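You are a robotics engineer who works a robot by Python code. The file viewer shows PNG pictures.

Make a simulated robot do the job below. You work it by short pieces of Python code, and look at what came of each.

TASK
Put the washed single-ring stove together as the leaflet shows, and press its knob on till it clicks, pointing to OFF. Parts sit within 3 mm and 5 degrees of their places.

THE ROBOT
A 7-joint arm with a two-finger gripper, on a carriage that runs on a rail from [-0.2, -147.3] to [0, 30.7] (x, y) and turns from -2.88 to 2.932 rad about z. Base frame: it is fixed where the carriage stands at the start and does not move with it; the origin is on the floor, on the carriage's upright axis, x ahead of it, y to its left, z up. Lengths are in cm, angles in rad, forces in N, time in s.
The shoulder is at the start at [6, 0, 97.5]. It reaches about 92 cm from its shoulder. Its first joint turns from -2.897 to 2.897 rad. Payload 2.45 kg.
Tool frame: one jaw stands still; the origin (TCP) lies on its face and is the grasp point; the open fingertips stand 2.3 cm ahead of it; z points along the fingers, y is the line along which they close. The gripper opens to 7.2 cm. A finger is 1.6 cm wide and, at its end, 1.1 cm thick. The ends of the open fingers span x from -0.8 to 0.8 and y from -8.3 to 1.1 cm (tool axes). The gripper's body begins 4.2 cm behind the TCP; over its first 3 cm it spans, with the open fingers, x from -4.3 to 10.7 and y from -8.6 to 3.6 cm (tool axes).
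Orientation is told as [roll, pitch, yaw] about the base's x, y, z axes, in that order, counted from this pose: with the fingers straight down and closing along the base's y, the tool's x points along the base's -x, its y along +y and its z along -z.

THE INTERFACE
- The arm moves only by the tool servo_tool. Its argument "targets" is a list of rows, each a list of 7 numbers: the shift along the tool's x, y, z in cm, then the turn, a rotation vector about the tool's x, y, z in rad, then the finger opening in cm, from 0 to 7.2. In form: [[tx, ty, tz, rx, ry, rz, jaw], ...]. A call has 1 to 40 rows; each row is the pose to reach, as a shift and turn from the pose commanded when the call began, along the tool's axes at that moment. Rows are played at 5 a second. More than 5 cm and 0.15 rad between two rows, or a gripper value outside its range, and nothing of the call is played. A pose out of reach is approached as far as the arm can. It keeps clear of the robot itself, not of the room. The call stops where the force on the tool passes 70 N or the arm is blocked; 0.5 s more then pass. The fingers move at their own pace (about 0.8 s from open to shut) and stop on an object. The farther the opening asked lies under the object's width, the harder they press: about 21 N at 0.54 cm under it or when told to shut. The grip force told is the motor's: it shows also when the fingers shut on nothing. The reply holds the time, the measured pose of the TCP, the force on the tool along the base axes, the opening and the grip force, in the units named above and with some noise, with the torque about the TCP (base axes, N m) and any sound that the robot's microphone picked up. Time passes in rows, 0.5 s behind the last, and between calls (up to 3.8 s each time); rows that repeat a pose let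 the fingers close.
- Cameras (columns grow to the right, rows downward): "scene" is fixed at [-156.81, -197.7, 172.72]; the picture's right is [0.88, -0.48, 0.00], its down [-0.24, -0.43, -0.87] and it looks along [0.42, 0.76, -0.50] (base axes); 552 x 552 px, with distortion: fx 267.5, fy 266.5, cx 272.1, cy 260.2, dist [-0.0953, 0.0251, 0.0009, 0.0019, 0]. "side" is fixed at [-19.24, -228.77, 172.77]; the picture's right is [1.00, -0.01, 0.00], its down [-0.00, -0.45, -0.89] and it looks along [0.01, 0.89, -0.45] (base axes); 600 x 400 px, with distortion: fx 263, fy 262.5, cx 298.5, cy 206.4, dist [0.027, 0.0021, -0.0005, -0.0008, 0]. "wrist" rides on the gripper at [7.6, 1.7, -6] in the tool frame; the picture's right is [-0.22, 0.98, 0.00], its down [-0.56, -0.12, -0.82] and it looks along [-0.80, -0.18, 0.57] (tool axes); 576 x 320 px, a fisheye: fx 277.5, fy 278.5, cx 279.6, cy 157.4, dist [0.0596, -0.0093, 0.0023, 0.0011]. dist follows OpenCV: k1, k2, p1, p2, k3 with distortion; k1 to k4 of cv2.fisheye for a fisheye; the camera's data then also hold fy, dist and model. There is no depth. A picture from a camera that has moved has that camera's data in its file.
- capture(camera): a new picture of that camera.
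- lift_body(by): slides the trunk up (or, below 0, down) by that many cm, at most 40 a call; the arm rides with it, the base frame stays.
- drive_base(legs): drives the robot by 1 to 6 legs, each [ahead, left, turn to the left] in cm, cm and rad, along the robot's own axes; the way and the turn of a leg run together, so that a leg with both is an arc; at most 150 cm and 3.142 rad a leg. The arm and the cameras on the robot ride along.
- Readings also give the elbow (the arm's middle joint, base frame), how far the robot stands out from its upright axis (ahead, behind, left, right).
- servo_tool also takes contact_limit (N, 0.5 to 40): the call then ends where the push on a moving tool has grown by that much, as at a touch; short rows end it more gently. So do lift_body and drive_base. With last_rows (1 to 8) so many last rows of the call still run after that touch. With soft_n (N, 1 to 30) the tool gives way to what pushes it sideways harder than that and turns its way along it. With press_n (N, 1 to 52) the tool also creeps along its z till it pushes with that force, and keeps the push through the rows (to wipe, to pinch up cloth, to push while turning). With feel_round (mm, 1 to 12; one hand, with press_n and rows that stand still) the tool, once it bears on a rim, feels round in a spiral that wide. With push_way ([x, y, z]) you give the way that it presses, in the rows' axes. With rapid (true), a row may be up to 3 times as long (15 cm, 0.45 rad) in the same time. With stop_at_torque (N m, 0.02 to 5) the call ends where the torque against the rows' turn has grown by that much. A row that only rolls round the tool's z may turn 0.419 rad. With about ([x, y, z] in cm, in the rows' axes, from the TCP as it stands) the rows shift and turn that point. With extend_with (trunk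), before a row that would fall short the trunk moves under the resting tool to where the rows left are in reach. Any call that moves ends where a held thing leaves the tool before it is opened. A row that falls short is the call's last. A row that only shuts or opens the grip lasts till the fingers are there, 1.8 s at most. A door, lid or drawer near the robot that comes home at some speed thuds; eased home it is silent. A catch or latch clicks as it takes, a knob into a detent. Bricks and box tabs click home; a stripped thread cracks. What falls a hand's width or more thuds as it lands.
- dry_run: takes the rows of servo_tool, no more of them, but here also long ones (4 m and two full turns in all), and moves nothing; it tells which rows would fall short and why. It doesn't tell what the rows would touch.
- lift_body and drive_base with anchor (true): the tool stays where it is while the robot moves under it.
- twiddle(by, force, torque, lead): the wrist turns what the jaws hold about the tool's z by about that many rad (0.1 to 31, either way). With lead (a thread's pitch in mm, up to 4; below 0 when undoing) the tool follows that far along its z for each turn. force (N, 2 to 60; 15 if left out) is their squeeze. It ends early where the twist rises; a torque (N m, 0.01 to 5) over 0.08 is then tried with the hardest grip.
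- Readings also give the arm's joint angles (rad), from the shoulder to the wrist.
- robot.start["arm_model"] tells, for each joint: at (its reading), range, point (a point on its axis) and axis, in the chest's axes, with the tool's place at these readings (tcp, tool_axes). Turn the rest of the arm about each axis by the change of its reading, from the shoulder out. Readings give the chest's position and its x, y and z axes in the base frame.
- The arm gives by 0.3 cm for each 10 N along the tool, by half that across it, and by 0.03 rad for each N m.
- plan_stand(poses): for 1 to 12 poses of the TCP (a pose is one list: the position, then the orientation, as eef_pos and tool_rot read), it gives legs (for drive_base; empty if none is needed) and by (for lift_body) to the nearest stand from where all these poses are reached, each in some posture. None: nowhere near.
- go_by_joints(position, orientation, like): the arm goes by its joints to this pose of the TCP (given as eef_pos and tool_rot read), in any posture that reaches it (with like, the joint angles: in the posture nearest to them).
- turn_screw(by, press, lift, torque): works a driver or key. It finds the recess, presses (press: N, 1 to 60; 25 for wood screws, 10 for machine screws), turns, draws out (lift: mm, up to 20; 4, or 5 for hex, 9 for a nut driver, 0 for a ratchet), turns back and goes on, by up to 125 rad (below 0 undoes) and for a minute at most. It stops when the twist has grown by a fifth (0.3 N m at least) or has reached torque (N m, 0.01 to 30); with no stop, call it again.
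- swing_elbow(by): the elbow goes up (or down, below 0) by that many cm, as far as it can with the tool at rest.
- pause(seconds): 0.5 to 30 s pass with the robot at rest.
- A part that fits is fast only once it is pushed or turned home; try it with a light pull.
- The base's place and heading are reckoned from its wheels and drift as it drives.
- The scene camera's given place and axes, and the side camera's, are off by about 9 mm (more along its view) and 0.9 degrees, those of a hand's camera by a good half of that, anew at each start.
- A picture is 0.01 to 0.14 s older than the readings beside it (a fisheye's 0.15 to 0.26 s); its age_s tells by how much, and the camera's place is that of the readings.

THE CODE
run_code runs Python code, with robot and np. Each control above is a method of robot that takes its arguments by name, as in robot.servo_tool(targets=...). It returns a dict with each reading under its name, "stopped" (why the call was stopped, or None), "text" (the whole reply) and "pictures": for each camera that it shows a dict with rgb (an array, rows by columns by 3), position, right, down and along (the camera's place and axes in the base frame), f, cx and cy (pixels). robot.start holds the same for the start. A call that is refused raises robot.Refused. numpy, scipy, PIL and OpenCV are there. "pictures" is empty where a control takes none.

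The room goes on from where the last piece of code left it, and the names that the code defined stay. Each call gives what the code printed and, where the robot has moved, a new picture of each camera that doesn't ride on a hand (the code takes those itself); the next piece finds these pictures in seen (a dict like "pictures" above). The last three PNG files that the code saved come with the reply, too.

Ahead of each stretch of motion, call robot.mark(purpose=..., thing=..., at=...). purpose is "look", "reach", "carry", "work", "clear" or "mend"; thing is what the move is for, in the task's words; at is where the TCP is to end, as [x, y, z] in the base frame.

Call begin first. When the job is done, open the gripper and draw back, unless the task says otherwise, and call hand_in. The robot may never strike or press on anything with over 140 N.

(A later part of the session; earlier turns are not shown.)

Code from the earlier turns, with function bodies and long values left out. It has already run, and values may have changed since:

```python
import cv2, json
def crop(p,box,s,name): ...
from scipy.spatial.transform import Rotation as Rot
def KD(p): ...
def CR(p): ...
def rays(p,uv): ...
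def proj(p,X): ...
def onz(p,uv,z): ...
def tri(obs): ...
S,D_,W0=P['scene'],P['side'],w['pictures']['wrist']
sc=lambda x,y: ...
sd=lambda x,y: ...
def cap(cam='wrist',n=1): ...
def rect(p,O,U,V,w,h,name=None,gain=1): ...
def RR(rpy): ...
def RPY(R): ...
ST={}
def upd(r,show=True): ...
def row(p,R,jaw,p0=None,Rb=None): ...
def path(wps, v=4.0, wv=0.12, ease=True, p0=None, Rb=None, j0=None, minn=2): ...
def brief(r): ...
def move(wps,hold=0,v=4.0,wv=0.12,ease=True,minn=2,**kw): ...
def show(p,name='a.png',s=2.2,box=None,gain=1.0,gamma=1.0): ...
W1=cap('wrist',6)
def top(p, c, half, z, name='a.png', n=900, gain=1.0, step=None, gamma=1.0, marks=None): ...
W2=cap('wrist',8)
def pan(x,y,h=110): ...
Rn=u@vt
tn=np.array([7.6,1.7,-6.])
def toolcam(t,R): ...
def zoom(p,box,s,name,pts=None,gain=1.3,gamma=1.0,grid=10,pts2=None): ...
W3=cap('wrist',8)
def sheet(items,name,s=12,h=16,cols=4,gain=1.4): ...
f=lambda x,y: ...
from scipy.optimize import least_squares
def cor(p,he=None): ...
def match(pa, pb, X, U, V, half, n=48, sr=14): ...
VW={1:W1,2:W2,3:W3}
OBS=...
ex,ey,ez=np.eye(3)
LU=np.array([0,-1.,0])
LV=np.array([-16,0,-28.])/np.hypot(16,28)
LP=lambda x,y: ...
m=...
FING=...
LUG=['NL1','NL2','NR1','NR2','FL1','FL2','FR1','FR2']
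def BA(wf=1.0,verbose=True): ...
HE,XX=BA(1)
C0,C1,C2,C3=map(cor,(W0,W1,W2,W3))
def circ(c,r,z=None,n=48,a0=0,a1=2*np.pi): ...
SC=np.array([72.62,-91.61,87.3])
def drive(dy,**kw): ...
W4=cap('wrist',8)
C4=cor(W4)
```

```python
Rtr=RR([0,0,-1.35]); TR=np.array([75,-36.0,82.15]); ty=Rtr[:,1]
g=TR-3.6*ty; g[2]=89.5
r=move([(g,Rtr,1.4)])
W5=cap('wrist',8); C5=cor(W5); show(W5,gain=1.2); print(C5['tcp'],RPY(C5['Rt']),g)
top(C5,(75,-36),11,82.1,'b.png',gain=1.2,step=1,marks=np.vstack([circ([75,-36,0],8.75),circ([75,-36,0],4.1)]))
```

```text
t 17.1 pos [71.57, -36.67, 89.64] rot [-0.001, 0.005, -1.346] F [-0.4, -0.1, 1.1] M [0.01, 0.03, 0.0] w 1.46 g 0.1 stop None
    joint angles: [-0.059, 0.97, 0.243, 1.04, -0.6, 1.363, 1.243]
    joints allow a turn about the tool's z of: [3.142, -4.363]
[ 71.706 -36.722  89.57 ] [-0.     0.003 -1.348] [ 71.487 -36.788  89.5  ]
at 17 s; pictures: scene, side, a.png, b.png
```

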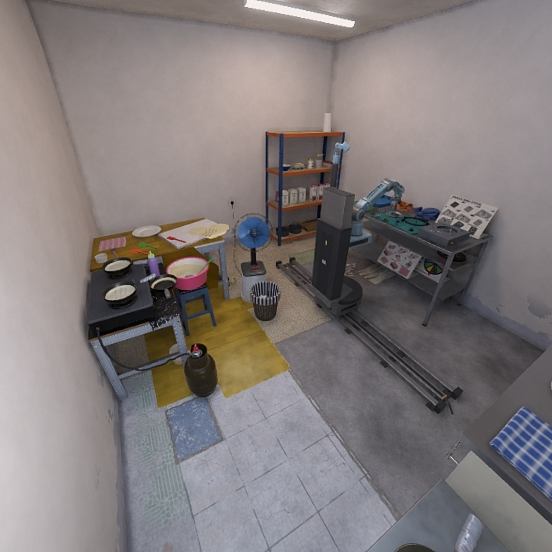

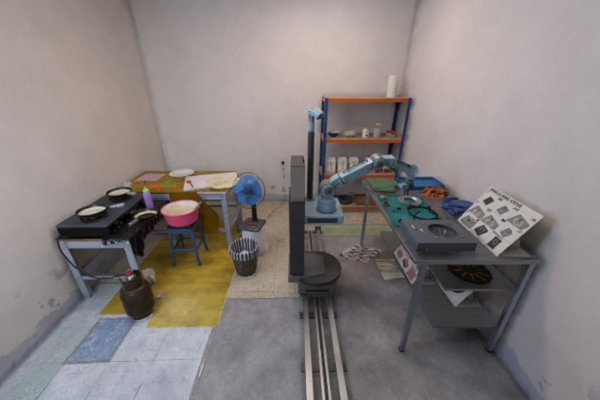

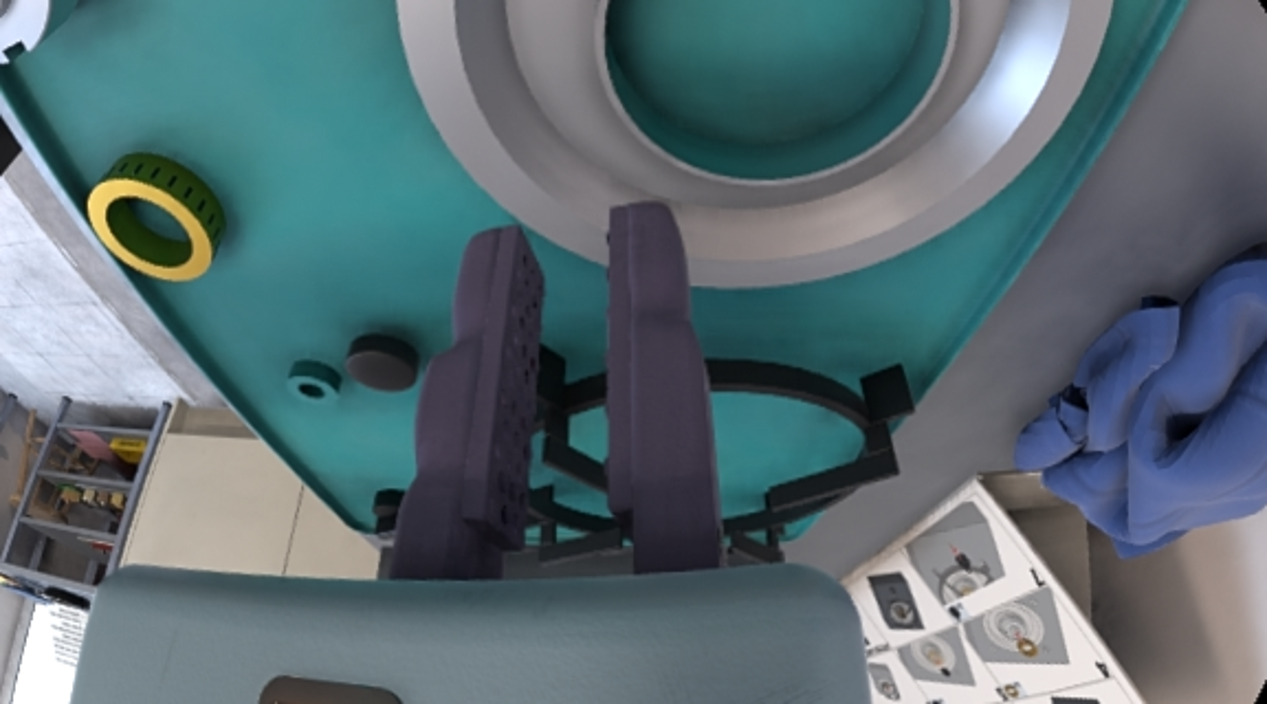

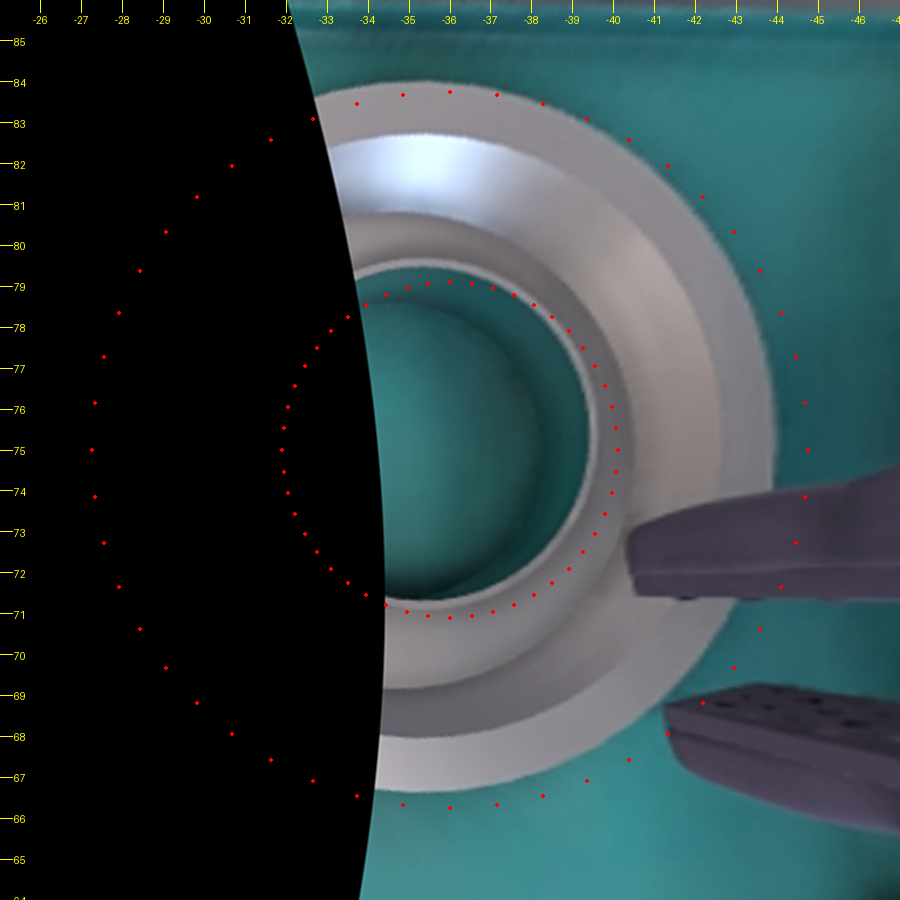

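```python
from scipy.ndimage import map_coordinates, gaussian_filter1d
def edges(p,c,r,sr=5,n=72,a0=0,a1=2*np.pi,mode='grad',chan=None,thr=4,sign=0,mask=None):
    A=proj(p,circ(c,r,None,n,a0,a1)); B=proj(p,circ(c,r+.02,None,n,a0,a1)); T=proj(p,circ(c,r,None,n,a0+.01,a1+.01))-A
    N=np.c_[T[:,1],-T[:,0]]; N/=np.linalg.norm(N,axis=1)[:,None]; N*=np.sign(((B-A)*N).sum(1))[:,None]
    g=p['flt']@np.array(chan if chan is not None else [1/3]*3); s=np.arange(-sr,sr+.01,.1); out=[]
    for a,nn in zip(A,N):
        q=a+s[:,None]*nn
        if q[:,0].min()<1 or q[:,0].max()>574 or q[:,1].min()<1 or q[:,1].max()>318: continue
        if mask is not None and mask(a): continue
        v=gaussian_filter1d(map_coordinates(g,[q[:,1],q[:,0]],order=3),4,mode='nearest')
        d=np.gradient(v)*10 if mode=='grad' else v-np.median(v)
        d=abs(d) if sign==0 else d*sign; i=d.argmax()
        if d[i]>thr and 2<i<len(s)-3: out.append(q[i])
    return np.array(out)
def fitc(p,uv,z,r=None):
    X=onz(p,uv,z)[:,:2]; A=np.linalg.lstsq(np.c_[2*X,np.ones(len(X))],(X**2).sum(1),rcond=None)[0]
    s=least_squares(lambda x:np.linalg.norm(X-x[:2],axis=1)-(r or x[2]),[A[0],A[1],np.sqrt(A[2]+A[0]**2+A[1]**2)],loss='soft_l1',f_scale=.02)
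    return s.x,round(float(np.median(abs(s.fun))),3),len(X)
RG=[1,-.0,0]
CIR={}
CIR['trayO']={3:edges(C3,[74.9,-36.5,82.1],8.75,chan=RG,sign=-1),4:edges(C4,[74.9,-36.05,82.1],8.75,chan=RG,sign=-1),5:edges(C5,[75.3,-35.3,82.1],8.7,chan=RG,sign=-1,mask=lambda a:225<a[0]<250 or 268<a[0]<322)}
CIR['trayI']={3:edges(C3,[75.05,-36.4,82.1],4.08,3,chan=RG,sign=1),4:edges(C4,[75.05,-35.95,82.1],4.08,3,chan=RG,sign=1),5:edges(C5,[75.4,-35.35,82.1],4.08,chan=RG,sign=1)}
CIR['well']={1:edges(C1,[72.5,-91.7,87.3],7.9,3,sign=1),3:edges(C3,[72.5,-91.6,87.3],7.9,3,sign=1,mask=lambda a:a[0]<140 and a[1]>150)}
for k in CIR:
    for v,e in CIR[k].items(): print(k,v,fitc(cor({1:W1,3:W3,4:W4,5:W5}[v]),e,87.3 if k=='well' else 82.1))
sheet([(W3,f(1095,95)),(W4,f(668,138)),(W5,f(548,370)),(W5,f(890,388)),(W3,f(1012,208)),(W4,f(585,262)),(W5,f(552,455)),(W5,f(880,460)),(W3,f(985,300)),(W5,f(775,500)),(W3,f(790,85)),(W4,f(360,180)),(W3,f(880,205)),(W4,f(452,272)),(W3,f(785,335)),(W4,f(455,375))],'a.png',s=10,gain=2)
```

```text
trayO 3 (array([ 74.859, -36.678,   8.641]), 0.021, 42)
trayO 4 (array([ 74.974, -36.   ,   8.742]), 0.025, 72)
trayO 5 (array([ 75.323, -35.259,   8.686]), 0.009, 33)
trayI 3 (array([ 75.014, -36.36 ,   4.036]), 0.028, 51)
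trayI 4 (array([ 75.131, -35.892,   4.067]), 0.027, 72)
trayI 5 (array([ 75.403, -35.312,   4.089]), 0.006, 43)
well 1 (array([ 72.457, -91.669,   7.908]), 0.029, 72)
well 3 (array([ 72.379, -91.394,   7.965]), 0.031, 59)
at 17 s; pictures: a.png
```

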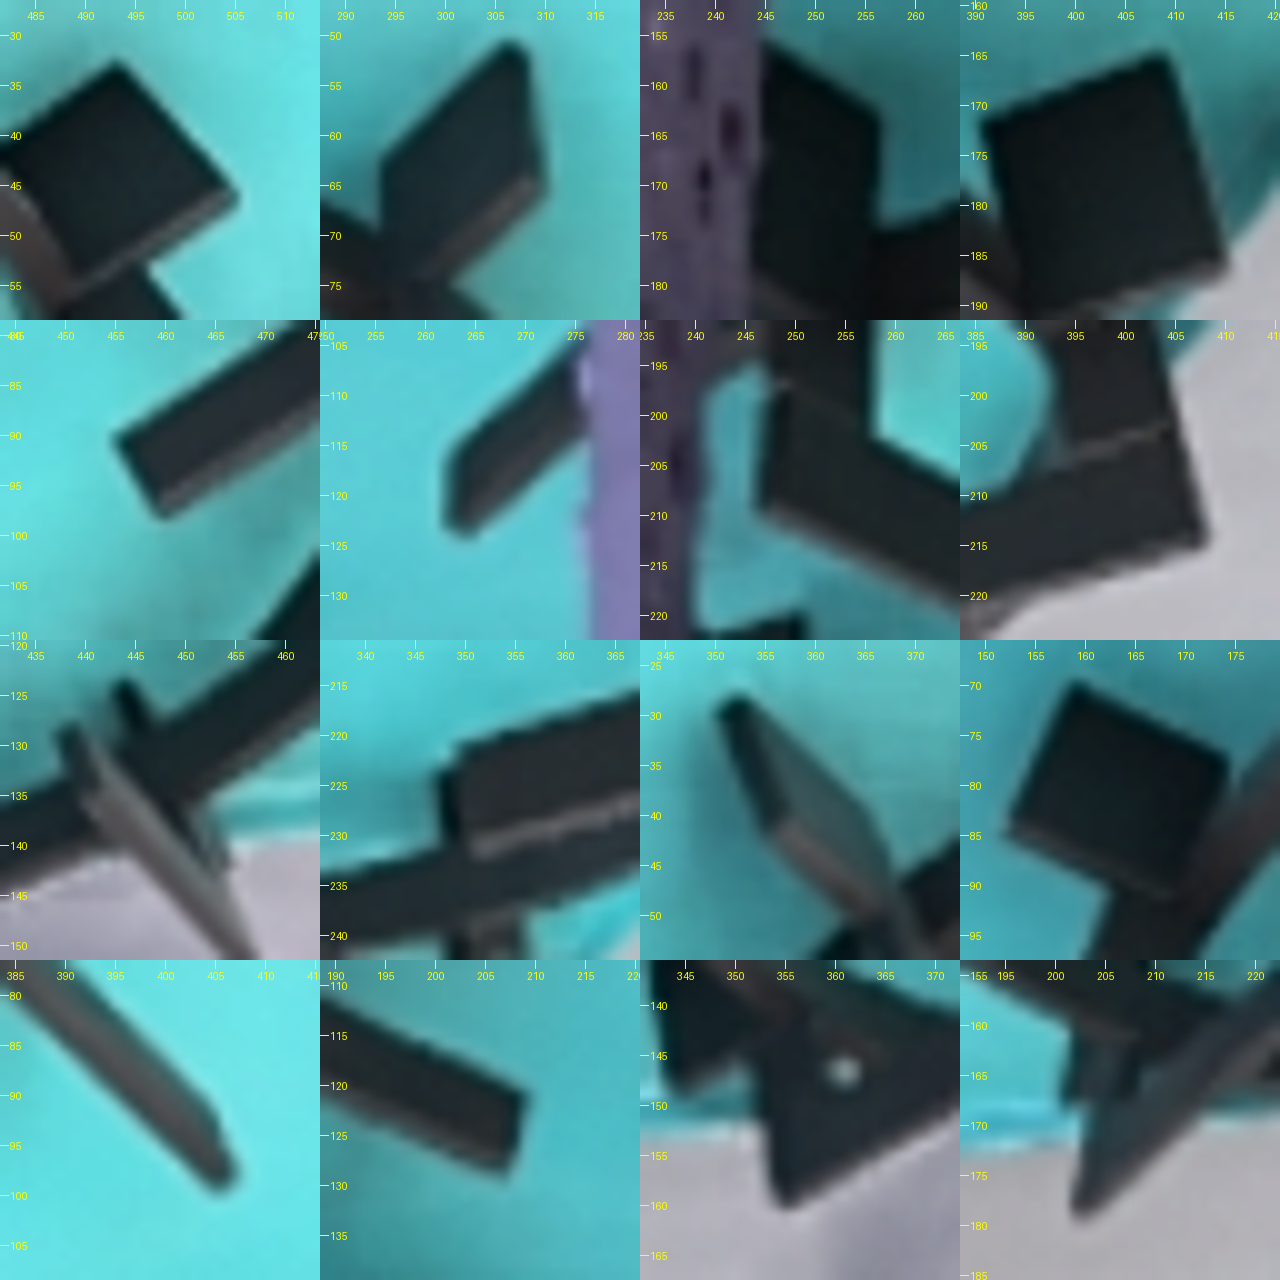

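```python
VW.update({4:W4,5:W5}); STAND={1:0,2:0,3:0,4:1,5:1}
# leaflet plane from the points
LPts=np.array([XX[n] for n in XX if n[0]=='l']); ln=np.linalg.svd(LPts-LPts.mean(0))[2][2]; LU=np.cross(ez,ln); LU/=np.linalg.norm(LU); LV=np.cross(ln,LU)
def hidden(uv,p=None): return not(8<uv[0]<568 and 8<uv[1]<312) or (uv[1]>248 and uv[0]<402) or (268<uv[0]<335 and uv[1]>85)
def addleaf(v,thr=.85):
    for n in list(OBS):
        if n[0]=='l' and not hidden(proj(cor(VW[v]),XX[n])[0]):
            c2=cor(W2); d=rays(c2,OBS[n][2])[0]; X=c2['position']+d*((XX[n]-c2['position'])@d)
            m=match(c2,cor(VW[v]),X,LU,LV,1.6 if n!='l3' else 3.2,sr=20)
            if m and m[2]>thr: OBS[n][v]=m[1]; print(n,v,round(float(m[2]),2),np.round(m[1]-proj(cor(VW[v]),XX[n])[0],1),end='; ')
addleaf(4); addleaf(5)
print(tri([(C4,f(645,8)),(C5,f(381,370))]))
cc=tri([(C4,f(645,8)),(C5,f(381,370))])[0]
for n in ('NL1','NL2','FR1','FR2'): print(n,proj(C4,XX[n]))
sheet([(W4,f(75,300),proj(C4,[XX['NL1'],XX['NL2']])),(W4,f(121,441),proj(C4,[XX['FR1'],XX['FR2']])),(W4,f(95,390)),(W4,f(645,25),proj(C4,circ(cc,1.5))),(W5,f(381,365),proj(C5,circ(cc,1.5))),(W5,f(313,382)),(W5,f(20,40))],'a.png',s=8,h=22,gain=1.6)
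```

```text
l7 4 0.95 [2.9 0.4]; l8 4 0.97 [2.9 0. ]; l9 4 0.91 [-0.8  0.8]; l11 4 0.93 [0.2 0.8]; l12 4 0.98 [3.6 0.1]; l6 5 0.94 [-1.2 -0. ]; l8 5 0.96 [ 2.6 -3.2]; l9 5 0.86 [-1.5  0.1]; (array([ 61.76, -49.89,  81.7 ]), [array([ 0.4, -0.8]), array([0.6, 0.5])])
NL1 [[ 31.523 135.039]]
NL2 [[ 38.809 137.65 ]]
FR1 [[ 52.798 199.635]]
FR2 [[ 57.945 201.351]]
at 17 s; pictures: a.png
```

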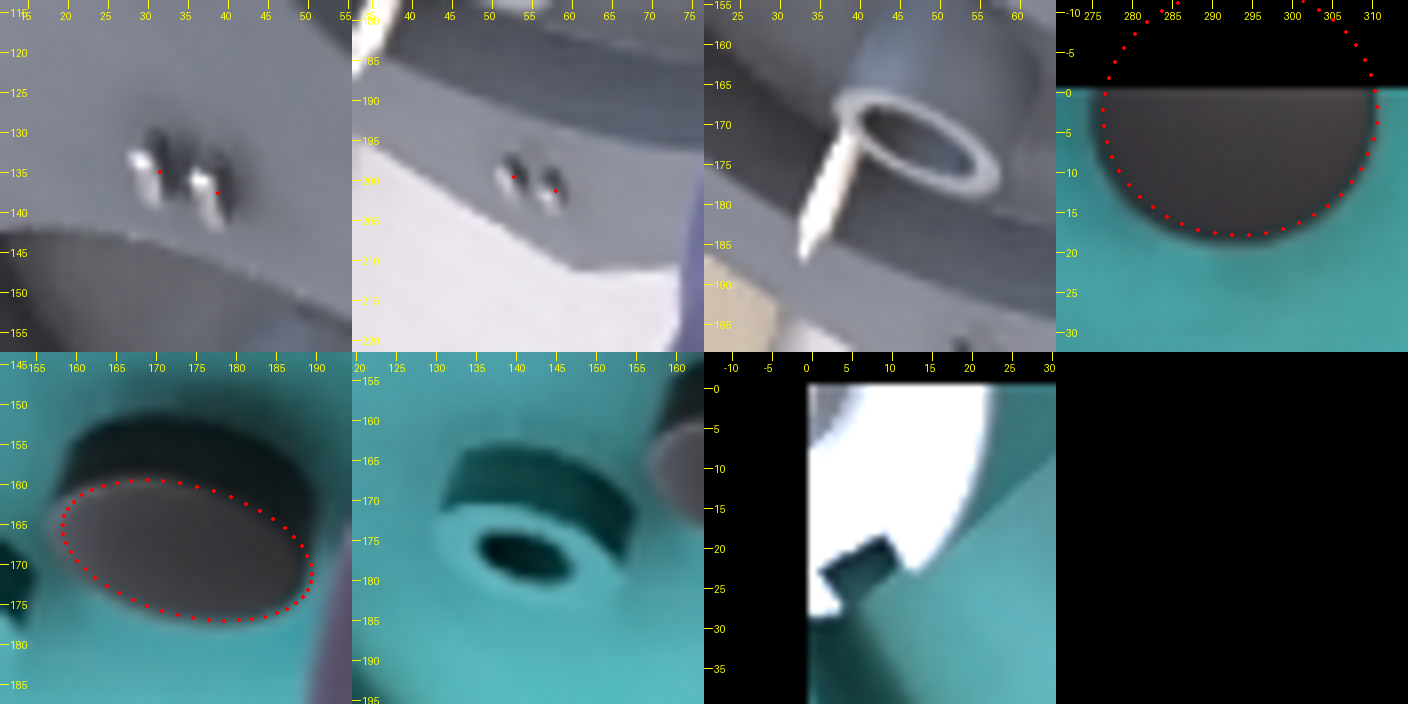

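```python
OBS['NL1'][4]=(29.9,135.9); OBS['NL2'][4]=(37.5,138.7); OBS['FR1'][4]=(52.1,200.1); OBS['FR2'][4]=(57.0,202.2)
OBS['ign']={1:(394.6,157.6),4:(33.0,186.3)}
GR=[-1,1,0]
CIR['cap']={4:edges(C4,cc,1.55,3,chan=[0,1,0],sign=1,n=40),5:edges(C5,cc,1.55,3,chan=[0,1,0],sign=1,n=40,mask=lambda a:a[1]<166+(a[0]-158)*.17)}
CIR['sockO']={1:edges(C1,[72.45,-91.67,87.3],1.9,2.5,sign=-1,n=36),3:edges(C3,[72.4,-91.45,87.3],1.9,2.5,sign=-1,n=36,mask=lambda a:a[0]<143)}
CI0={'trayO':[75,-36,82,8.7],'trayI':[75,-36,82,4.05],'well':[72.5,-91.6,87.2,8],'cap':[*cc,1.55],'sockO':[72.5,-91.6,87.2,1.9]}
FING+=[((.8,2,0),(235.6,102.3))]
FING=FING[:6]
def vcam(v,he,dv,so):
    q=cor(VW[v],he); c=np.array([65,-65,0.])
    Rv=Rot.from_rotvec(dv[3:]).as_matrix(); Rs=Rot.from_rotvec([0,0,so[2]]).as_matrix()
    q['position']=Rs@(q['position']+dv[:3]-c)+c+[so[0],so[1],0]; C=Rs@Rv@CR(q); q.update(right=C[:,0],down=C[:,1],along=C[:,2]); return q
def BA2(wf=1.,sp=.07,sr=.001,verbose=True,ref=0):
    names=list(OBS); cn=list(CIR); vs=list(VW); ns=max(STAND.values())+1
    X0=np.array([tri([(cor(VW[v]),uv) for v,uv in OBS[n].items()])[0] for n in names])
    x0=np.r_[HE,-2.9,0,0,.8,np.zeros(6*len(vs)),np.zeros(3*ns),np.array([CI0[k] for k in cn]).ravel(),X0.ravel()]
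    idx={v:([i for i,n in enumerate(names) if v in OBS[n]],np.array([OBS[n][v] for n in names if v in OBS[n]])) for v in vs}
    def un(x):
        i=10; dv=x[i:i+6*len(vs)].reshape(-1,6); i+=6*len(vs); so=x[i:i+3*ns].reshape(-1,3); i+=3*ns
        return x[:6],x[6:10],dv,so,x[i:i+4*len(cn)].reshape(-1,4),x[i+4*len(cn):].reshape(-1,3)
    def res(x):
        he,(zb,dz,dy,hw),dv,so,ci,X=un(x); C={v:vcam(v,he,dv[i],so[STAND[v]]) for i,v in enumerate(vs)}; out=[]
        for v in vs:
            if len(idx[v][0]): out.append(((proj(C[v],X[idx[v][0]])-idx[v][1])/.3).ravel())
        for k,c in zip(cn,ci):
            for v,e in CIR[k].items():
                Y=onz(C[v],e,c[2])-c[:3]; a=np.arctan2(Y[:,1],Y[:,0]); pt=lambda a:proj(C[v],c[:3]+c[3]*np.c_[np.cos(a),np.sin(a),0*a])
                A=pt(a); T=pt(a+.002)-A; T/=np.linalg.norm(T,axis=1)[:,None]; out.append(((e-A)[:,0]*T[:,1]-(e-A)[:,1]*T[:,0])/(.25*np.sqrt(max(len(e)/8,1))))
        z=np.array([X[names.index(n),2] for n in LUG]); out.append((z-z.mean())/0.02)
        T=toolcam(tn+he[:3],Rn@Rot.from_rotvec(he[3:]).as_matrix())
        for (a,b,c),uv in FING: out.append(wf*(proj(T,[a/.8*hw,dy if b==0 else -7.22-dy,zb if c else 2.3+dz])[0]-uv)/0.5)
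        out+=[[dz/0.06,dy/0.04,(hw-.8)/0.04],he[:3]/0.4,he[3:]/0.008,(dv[:,:3]/sp).ravel(),(dv[:,3:]/sr).ravel(),(so/[.5,.8,.008]).ravel(),so[ref]*1e3]
        return np.concatenate(out)
    s=least_squares(res,x0,loss='soft_l1',f_scale=2,x_scale='jac',max_nfev=30); sd=np.sqrt(np.diag(np.linalg.pinv(s.jac.T@s.jac)))
    he,fp,dv,so,ci,X=un(s.x)
    print('he',he[:3],he[3:]*1000,fp,'sd',sd[:3],sd[3:6]*1000,'cost',s.cost,'max',abs(s.fun).max()); print('so',so.tolist() and so)
    if verbose:
        print(np.c_[vs,dv[:,:3],dv[:,3:]*1000])
        for k,c in zip(cn,ci): print(k,c)
        for n,x in zip(names,X):
            if n[0]!='l': print(n,x)
    return he,dict(zip(names,X)),dict(zip(cn,ci)),{v:vcam(v,he,dv[i],so[STAND[v]]) for i,v in enumerate(vs)},so
_=BA2(sp=.01,sr=.0002,verbose=False,ref=1); _=BA2(wf=.01,sp=.01,sr=.0002,verbose=False,ref=1); B=BA2(sp=.1,ref=1)
```

```text
he [ 0.102 -0.063  0.469] [-1.26   3.605 -1.207] [-2.97   0.052  0.015  0.755] sd [0.029 0.027 0.067] [0.767 0.938 0.752] cost 185.93908430704064 max 15.853664660228302
so [[ 0.044 -0.086 -0.   ]
 [-0.     0.     0.   ]]
he [ 0.042 -0.014  0.712] [-1.467  2.708 -1.351] [-2.757  0.     0.     0.8  ] sd [0.053 0.036 0.153] [0.811 1.104 0.796] cost 174.06573090368846 max 14.028874620957392
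so [[-0.003 -0.068 -0.001]
 [ 0.     0.     0.   ]]
he [ 0.103 -0.038  0.372] [-0.447  1.826  1.505] [-3.057 -0.006  0.027  0.752] sd [0.07  0.055 0.092] [1.228 2.244 1.569] cost 107.54110837971687 max 6.345271050396823
so [[-0.128 -0.118  0.   ]
 [ 0.     0.    -0.   ]]
[[ 1.    -0.098 -0.026 -0.075 -0.622  1.186 -0.114]
 [ 2.     0.015  0.126  0.03   0.41  -0.304  0.14 ]
 [ 3.     0.073 -0.091  0.041  0.566 -0.741  0.046]
 [ 4.    -0.036  0.031  0.036 -0.258 -0.216 -0.48 ]
 [ 5.     0.042 -0.029 -0.036  0.384  0.506  0.639]]
trayO [ 75.627 -35.454  81.744   9.011]
trayI [ 75.615 -35.429  81.944   4.174]
well [ 72.477 -91.58   87.256   8.011]
cap [ 61.849 -49.793  81.771   1.559]
sockO [ 72.526 -91.6    87.21    1.914]
NL1 [ 64.133 -83.997  87.908]
NL2 [ 64.926 -83.193  87.907]
NR1 [ 64.14  -99.157  87.91 ]
NR2 [ 64.869 -99.954  87.913]
FL1 [ 80.14  -83.206  87.917]
FL2 [ 80.92  -83.981  87.914]
FR1 [ 80.089 -99.977  87.919]
FR2 [ 80.878 -99.192  87.919]
spin [ 56.22  -91.585  88.441]
OFF [ 59.553 -91.643  87.334]
ign [ 72.546 -94.53   89.534]
at 17 s; pictures: none, as the robot has not moved
```

```python
HE,XX,CI,CV,SO=B; CI0.update({k:list(v) for k,v in CI.items()})
TR=np.array([75.6,-35.44,81.95])
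g=TR-3.78*ty; g2=TR-4.08*ty
robot.mark(purpose='reach',thing='drip tray',at=[g2[0],g2[1],82.85])
r=move([([g[0],g[1],85.5],Rtr,1.4),([g[0],g[1],82.85],Rtr,1.4)],v=1.5,contact_limit=8)
if not r['stopped']:
    r=move([([g2[0],g2[1],82.85],Rtr,0.0)],hold=2)
W6=cap('wrist',8); C6=cor(W6); show(W6,gain=1.2); print(C6['tcp'],RPY(C6['Rt']),g2)
```

```text
t 20.2 pos [71.88, -36.21, 83.04] rot [0.0, 0.004, -1.353] F [0.2, -0.4, 3.0] M [-0.06, 0.06, 0.03] w 1.46 g 0.0 stop None
    joint angles: [-0.072, 1.061, 0.229, 1.054, -0.569, 1.232, 1.309]
    joints allow a turn about the tool's z of: [3.142, -4.538]
t 21.7 pos [71.73, -36.24, 83.06] rot [0.001, 0.0, -1.351] F [-0.4, 1.5, 2.3] M [0.0, -0.05, 0.03] w 0.18 g 17.5 stop None
    mean force: [0.23, 0.58, 2.43]
    joint angles: [-0.072, 1.054, 0.229, 1.072, -0.567, 1.223, 1.314]
    joints allow a turn about the tool's z of: [3.142, -4.538]
[ 71.694 -36.084  83.095] [ 0.001  0.    -1.353] [ 71.619 -36.334  81.95 ]
at 22 s; pictures: scene, side, a.png
```

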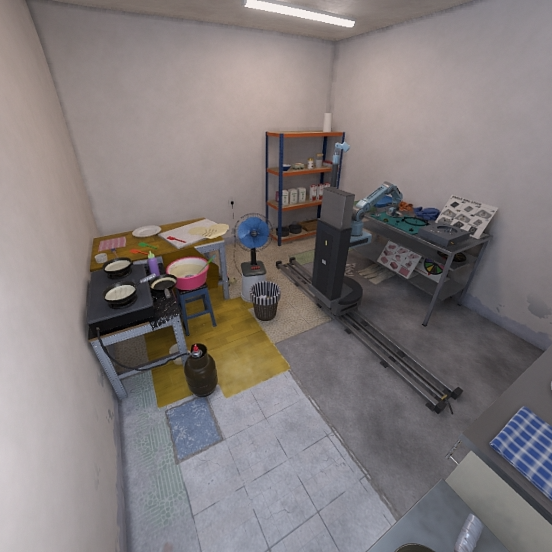

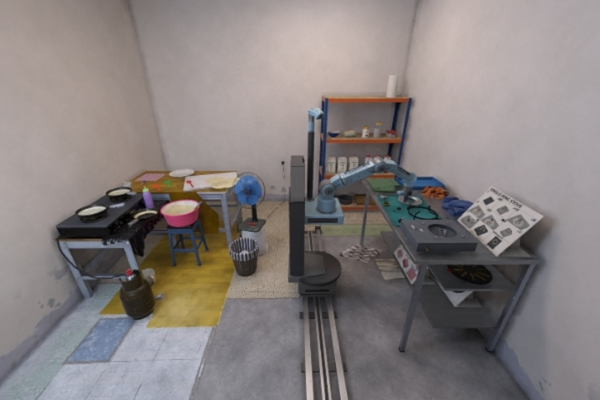

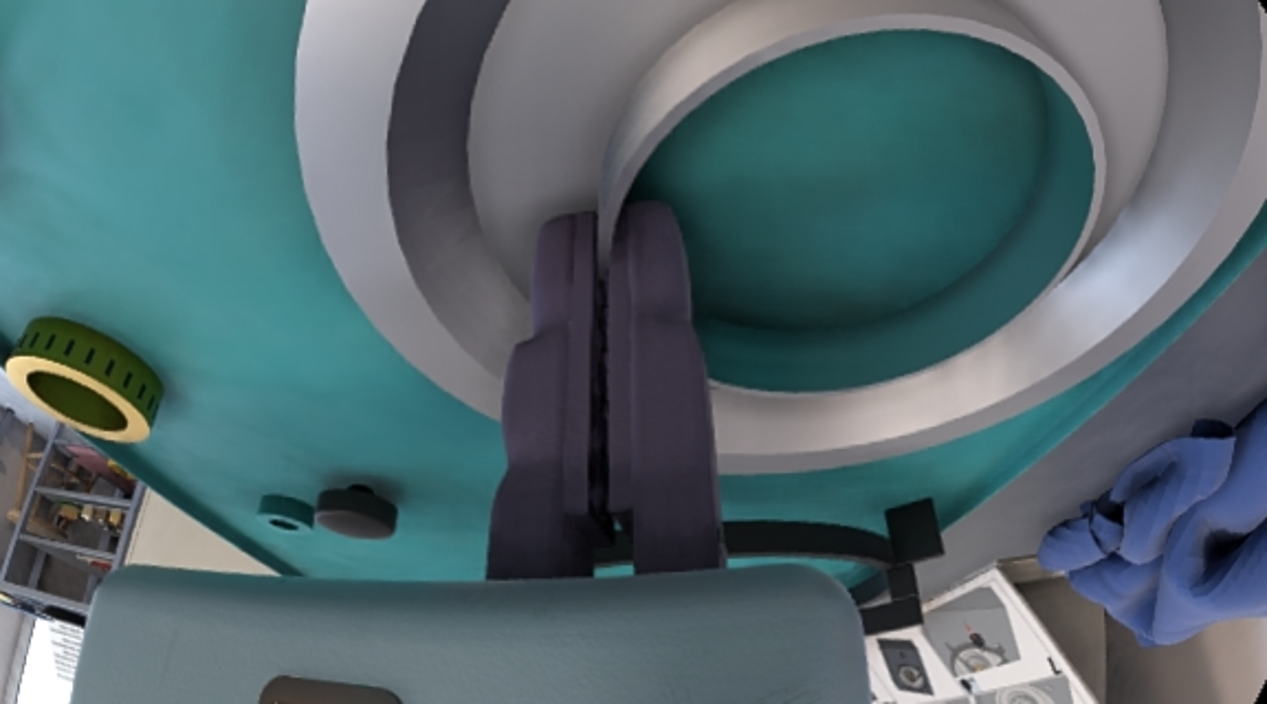

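```python
SC=np.array([72.5,-91.58,87.27]); g3=SC-4.08*ty
robot.mark(purpose='carry',thing='drip tray',at=[g3[0],g3[1],88.7])
r=move([([g2[0]-.2,g2[1]-.5,89.5],Rtr,0),([g2[0]-1,g2[1]-8,94.5],Rtr,0),([g3[0],g3[1]+29,96],Rtr,0)],v=3)
W7=cap('wrist',8); C7=cor(W7); show(W7,gain=1.2); print(C7['tcp'],RPY(C7['Rt']))
```

```text
t 25.1 pos [68.43, -63.47, 95.93] rot [-0.005, 0.003, -1.353] F [0.3, 1.6, -0.8] M [0.0, 0.07, -0.01] w 0.18 g 16.8 stop None
    joint angles: [0.36, 0.852, 0.239, 1.079, -0.613, 1.464, 0.791]
    joints allow a turn about the tool's z of: [3.665, -4.014]
[ 68.536 -63.535  95.906] [-0.003  0.001 -1.351]
at 25 s; pictures: scene, side, a.png
```

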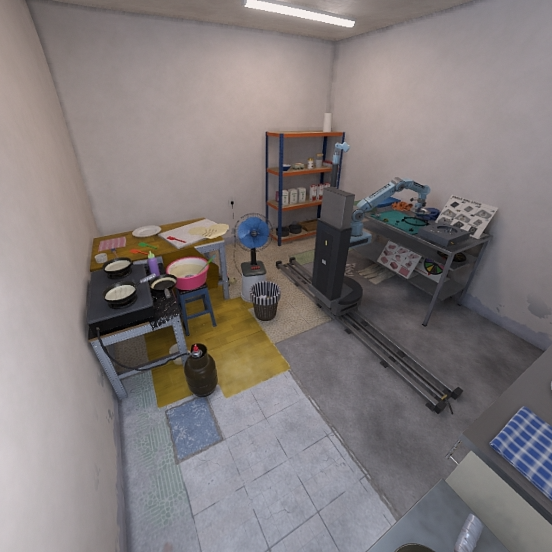

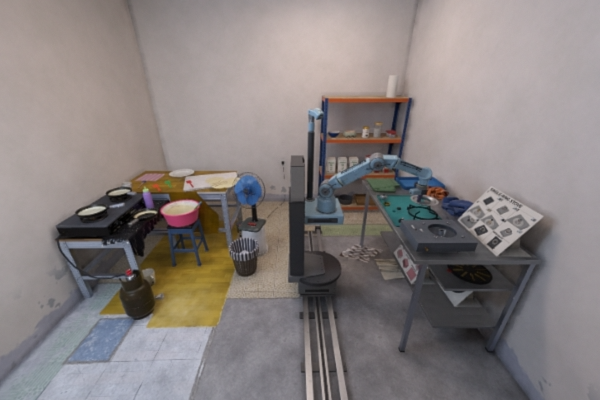

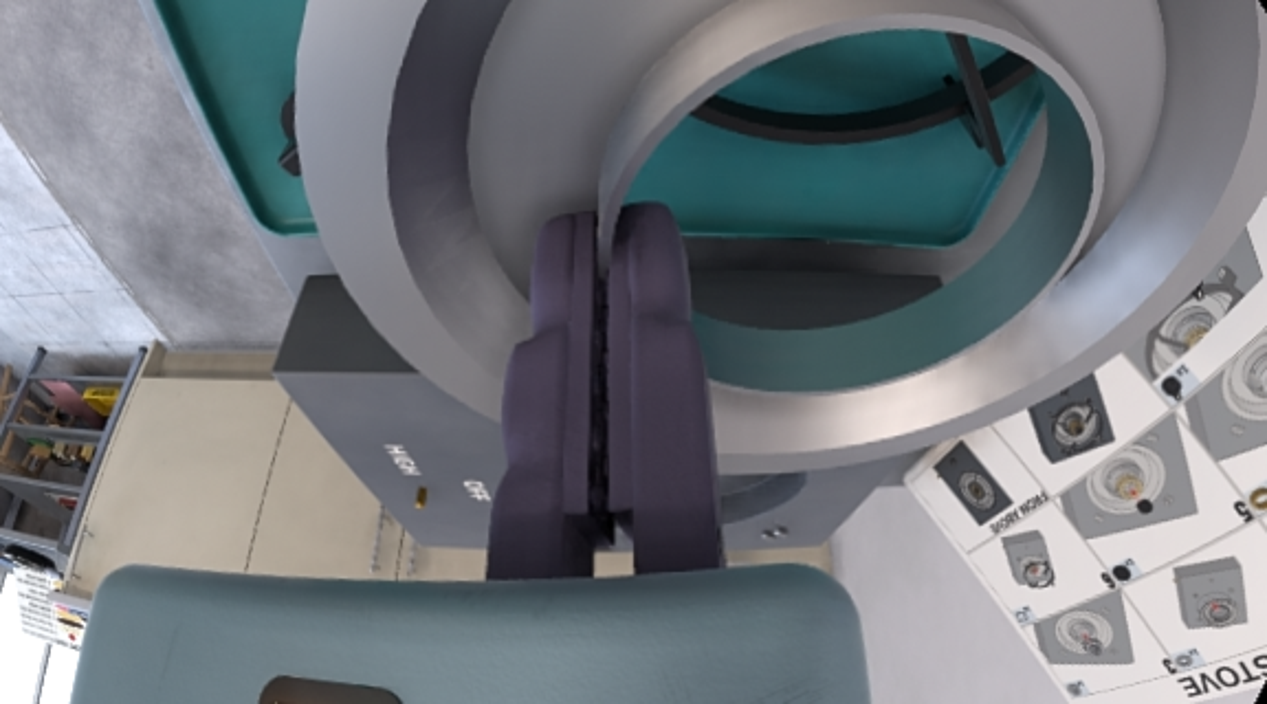

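```python
drive(-29)
W8=cap('wrist',8); C8=cor(W8)
zoom(W8,(0,0,576,320),2,'a.png',proj(C8,np.vstack([[XX[n] for n in LUG+['spin','ign','OFF']],circ(CI['sockO'],1.91),circ(CI['well'],8)])),1.2,grid=50)
big=rect(C7,(109,-67,107.5),(0,-43,0),(-16,0,-28),1500,1100,'b.png',1.1)
```

```text
t 27.4 pos [68.41, -93.17, 96.0] rot [-0.005, 0.003, -1.353] F [-0.4, -0.2, -1.3] M [0.01, 0.06, 0.02] w 0.18 g 16.8 stop None
    joint angles: [0.36, 0.85, 0.239, 1.082, -0.611, 1.463, 0.791]
[-0.03, -76.96, -0.006] [0.02, -77.1, 97.38]
[ 68.368 -93.072  96.066] [-0.002 -0.    -1.353]
at 27 s; pictures: scene, side, a.png, b.png
```

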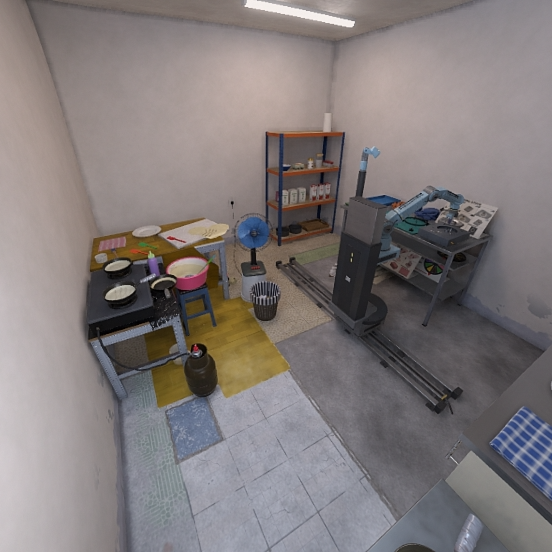

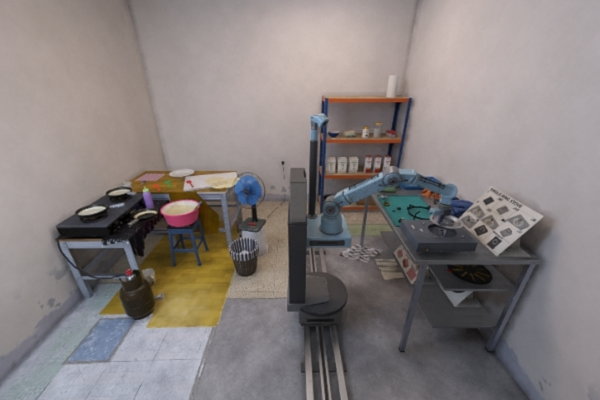

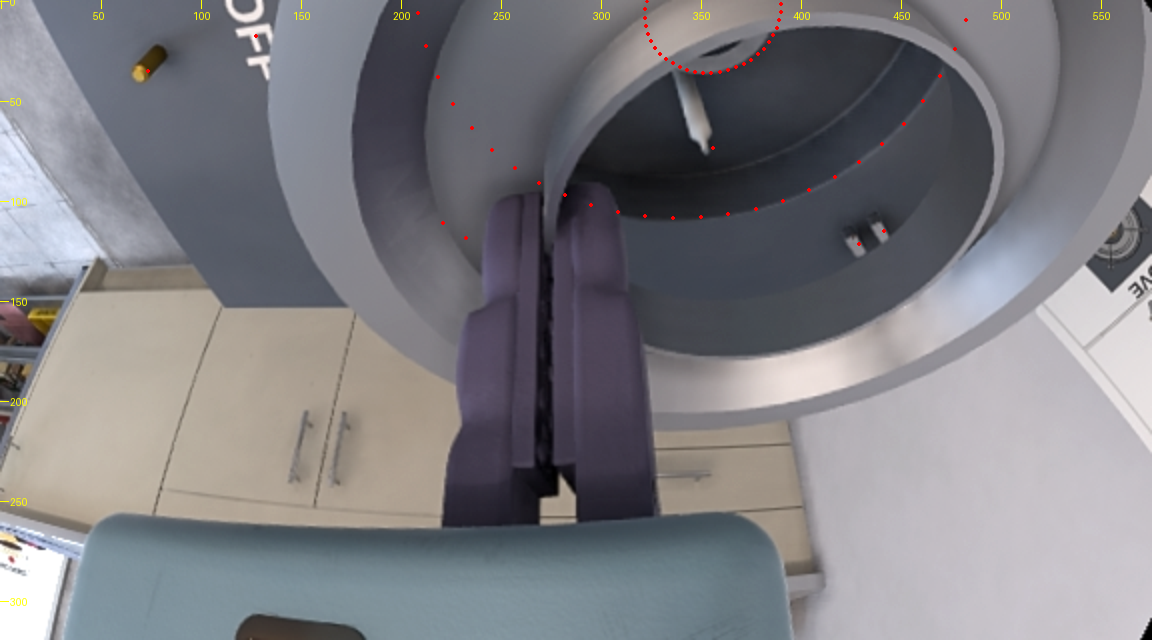

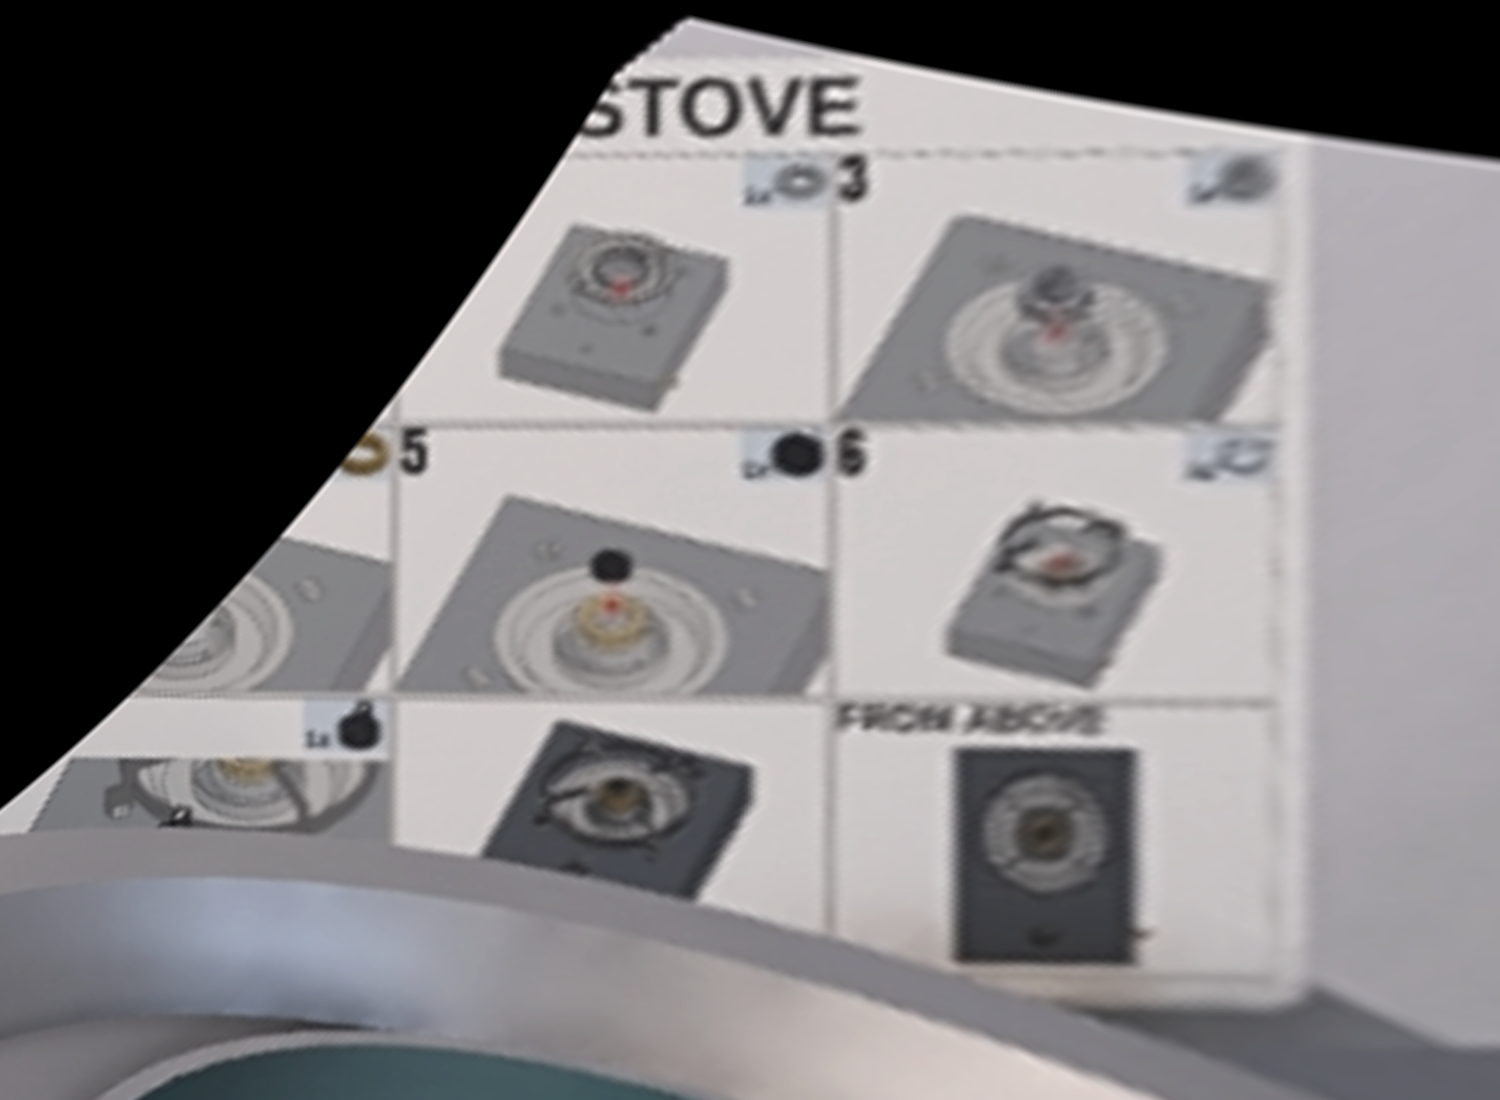

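```python
def tcam(p):
    q=toolcam(tn+HE[:3],Rn@Rot.from_rotvec(HE[3:]).as_matrix()); q['rgb']=p['rgb']; q['flt']=p['flt']; return q
def circ3(c,r,tilt,a):
    Rm=Rot.from_rotvec([tilt[0],tilt[1],0]).as_matrix(); return np.array(c)+r*np.c_[np.cos(a),np.sin(a),0*a]@Rm.T
def cres(C,e,c,r,tilt):
    Rm=Rot.from_rotvec([tilt[0],tilt[1],0]).as_matrix(); d=rays(C,e); n=Rm[:,2]; Y=(C['position']+d*(((c-C['position'])@n)/(d@n))[:,None]-c)@Rm
    a=np.arctan2(Y[:,1],Y[:,0]); A=proj(C,circ3(c,r,tilt,a)); T=proj(C,circ3(c,r,tilt,a+.002))-A; T/=np.linalg.norm(T,axis=1)[:,None]
    return (e-A)[:,0]*T[:,1]-(e-A)[:,1]*T[:,0]
T6=tcam(W6); T8=tcam(W8)
fm=lambda a:222<a[0]<330 and a[1]>85
eI=edges(T6,[0,4.1,1.1],4.15,12,chan=[1,-.7,0],sign=1,mask=fm); eO=edges(T6,[0,4.1,1.3],9.0,9,chan=[1,-.7,0],sign=-1,mask=fm)
s=least_squares(lambda x:np.r_[cres(T6,eO,x[:3],9.0,x[3:5]),cres(T6,eI,x[:3]+[0,0,x[5]],x[6],x[3:5])],[0,4.1,1.3,0,0,-.2,4.15],loss='soft_l1',f_scale=.3); print(s.x,np.median(abs(s.fun)))
trayT=s.x
a=np.linspace(0,6.28,60)
zoom(W8,(0,0,576,320),2,'a.png',proj(T8,np.vstack([circ3(s.x[:3],9,s.x[3:5],a),circ3(s.x[:3]+[0,0,s.x[5]],s.x[6],s.x[3:5],a)])),1.2,grid=50)
sheet([(W8,(73,32)),(W8,(434,117)),(W8,(350,68)),(W7,f(421,497)),(W7,f(775,532))],'b.png',s=10,gain=1.6)
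```

```text
[-0.153  4.153  1.201  0.    -0.001 -0.125  4.201] 0.07109639605401658
at 27 s; pictures: a.png, b.png
```

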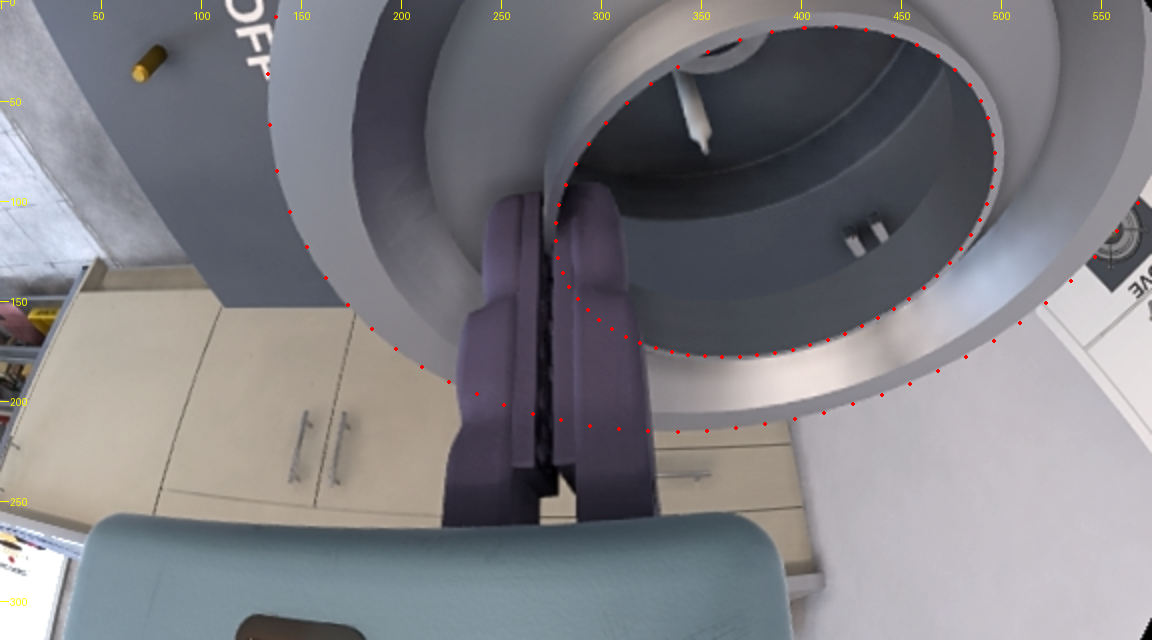

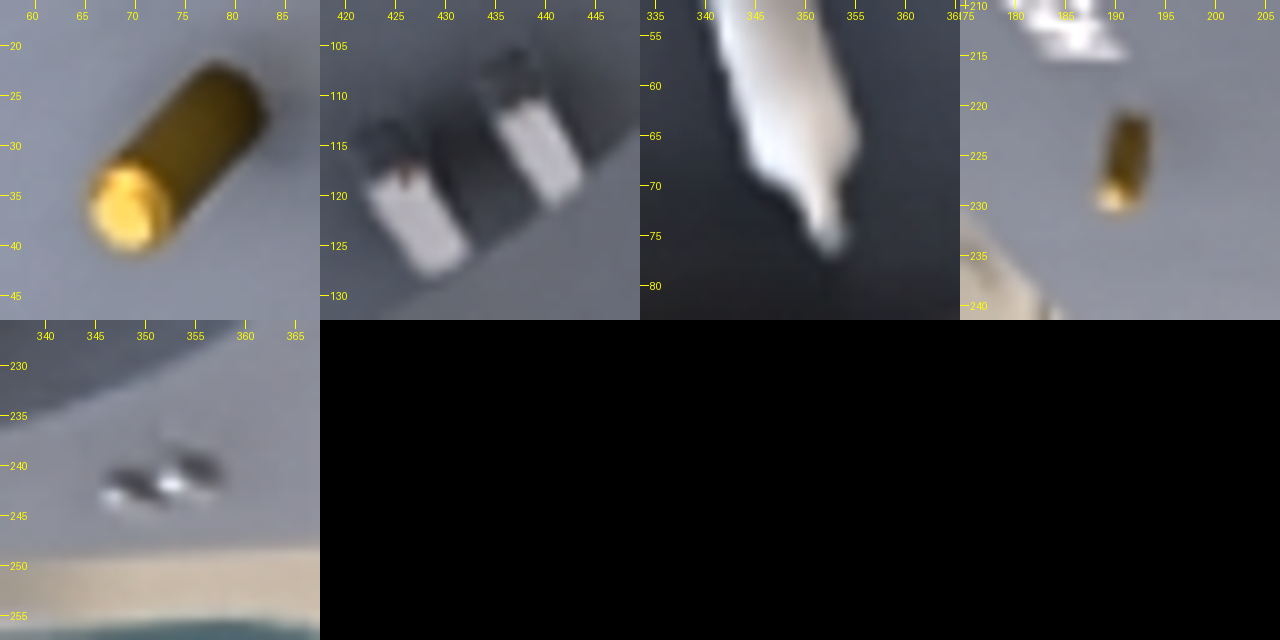

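```python
VW.update({6:W6,7:W7,8:W8}); STAND.update({6:1,7:1,8:2})
OBS['spin'][8]=(69.3,36.0); OBS['FR1'][8]=(427.1,122.7); OBS['FR2'][8]=(439.4,115.7); OBS['ign'][8]=(352.5,75.3); OBS['spin'][7]=(190.3,229.5)
CIR['well'][8]=edges(C8,[72.5,-91.6,87.26],8.0,3,sign=1,n=30,a0=-1.85,a1=-0.55)
CIR['sockO'][8]=edges(C8,[72.5,-91.6,87.2],1.91,3,sign=-1,n=8,a0=-1.45,a1=-0.5)
addleaf(6); addleaf(7)
B=BA2(sp=.09,ref=2)
```

```text
l7 6 0.91 [-0.5  1.2]; l8 6 0.96 [-0.5  1. ]; l9 6 0.86 [-0.6  1. ]; l12 6 0.97 [-0.4  1.3]; l6 7 0.98 [ 0.4 -0.4]; l7 7 0.97 [ 0.2 -0.5]; l9 7 0.95 [ 0.1 -0.3]; l10 7 0.89 [0. 0.]; l11 7 0.96 [ 0. -0.]; he [ 0.094 -0.041  0.354] [0.915 1.957 1.926] [-3.065 -0.008  0.025  0.75 ] sd [0.062 0.047 0.085] [1.028 2.014 1.387] cost 119.1515771871442 max 6.382408611285203
so [[-0.217 -0.064 -0.001]
 [-0.072 -0.108 -0.002]
 [ 0.     0.     0.   ]]
[[ 1.    -0.08   0.014 -0.037 -0.788  1.161 -0.103]
 [ 2.    -0.01   0.115  0.042  0.444 -0.348  0.214]
 [ 3.     0.084 -0.144  0.082  0.276 -0.901 -0.011]
 [ 4.    -0.041  0.086  0.089 -0.613 -0.341 -0.506]
 [ 5.    -0.023 -0.033  0.011  0.122  0.615  0.753]
 [ 6.     0.037  0.012 -0.065  0.376  0.218  0.335]
 [ 7.     0.025 -0.062 -0.031  0.205 -1.031 -0.398]
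 [ 8.     0.009  0.002 -0.087  0.17  -0.11   0.027]]
trayO [ 75.541 -35.551  81.841   8.987]
trayI [ 75.526 -35.531  82.046   4.162]
well [ 72.26  -91.525  87.348   7.98 ]
cap [ 61.774 -49.834  81.845   1.558]
sockO [ 72.33  -91.54   87.288   1.903]
NL1 [ 63.971 -83.95   87.998]
NL2 [ 64.763 -83.15   87.996]
NR1 [ 63.948 -99.065  87.996]
NR2 [ 64.673 -99.86   87.998]
FL1 [ 79.92  -83.193  88.001]
FL2 [ 80.695 -83.966  87.998]
FR1 [ 79.847 -99.913  88.003]
FR2 [ 80.623 -99.117  87.998]
spin [ 56.059 -91.497  88.554]
OFF [ 59.388 -91.562  87.433]
ign [ 72.323 -94.496  89.64 ]
at 27 s; pictures: none, as the robot has not moved
```

```python
HE,XX,CI,CV,SO=B; CI0.update({k:list(v) for k,v in CI.items()})
SC=np.array([72.3,-91.53,87.35])
g3=SC-Rtr@np.array([trayT[0],trayT[1],0])
robot.mark(purpose='carry',thing='drip tray',at=[g3[0],g3[1],88.7])
r=move([([g3[0],g3[1],92.5],Rtr,0),([g3[0],g3[1],88.5],Rtr,0)],v=0.7,contact_limit=4)
W9=cap('wrist',8); C9=cor(W9); show(W9,gain=1.2); print(C9['tcp'],RPY(C9['Rt']),g3)
```

```text
t 31.4 pos [68.19, -92.42, 88.81] rot [-0.003, 0.003, -1.353] F [-0.6, -0.1, -1.0] M [-0.06, -0.04, -0.01] w 0.18 g 16.9 stop stopped in row 13: the force on the tool changed by as much as was asked; the commanded pose now lies on the row's line, as far along as the tool got
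    joint angles: [0.353, 0.913, 0.23, 1.187, -0.555, 1.255, 0.892]
    joints allow a turn about the tool's z of: [3.665, -4.189]
    stopped in row 13: the force on the tool changed by as much as was asked; the commanded pose now lies on the row's line, as far along as the tool got
[ 68.331 -92.517  88.646] [-0.     0.002 -1.354] [ 68.214 -92.291  87.35 ]
at 31 s; pictures: scene, side, a.png
```

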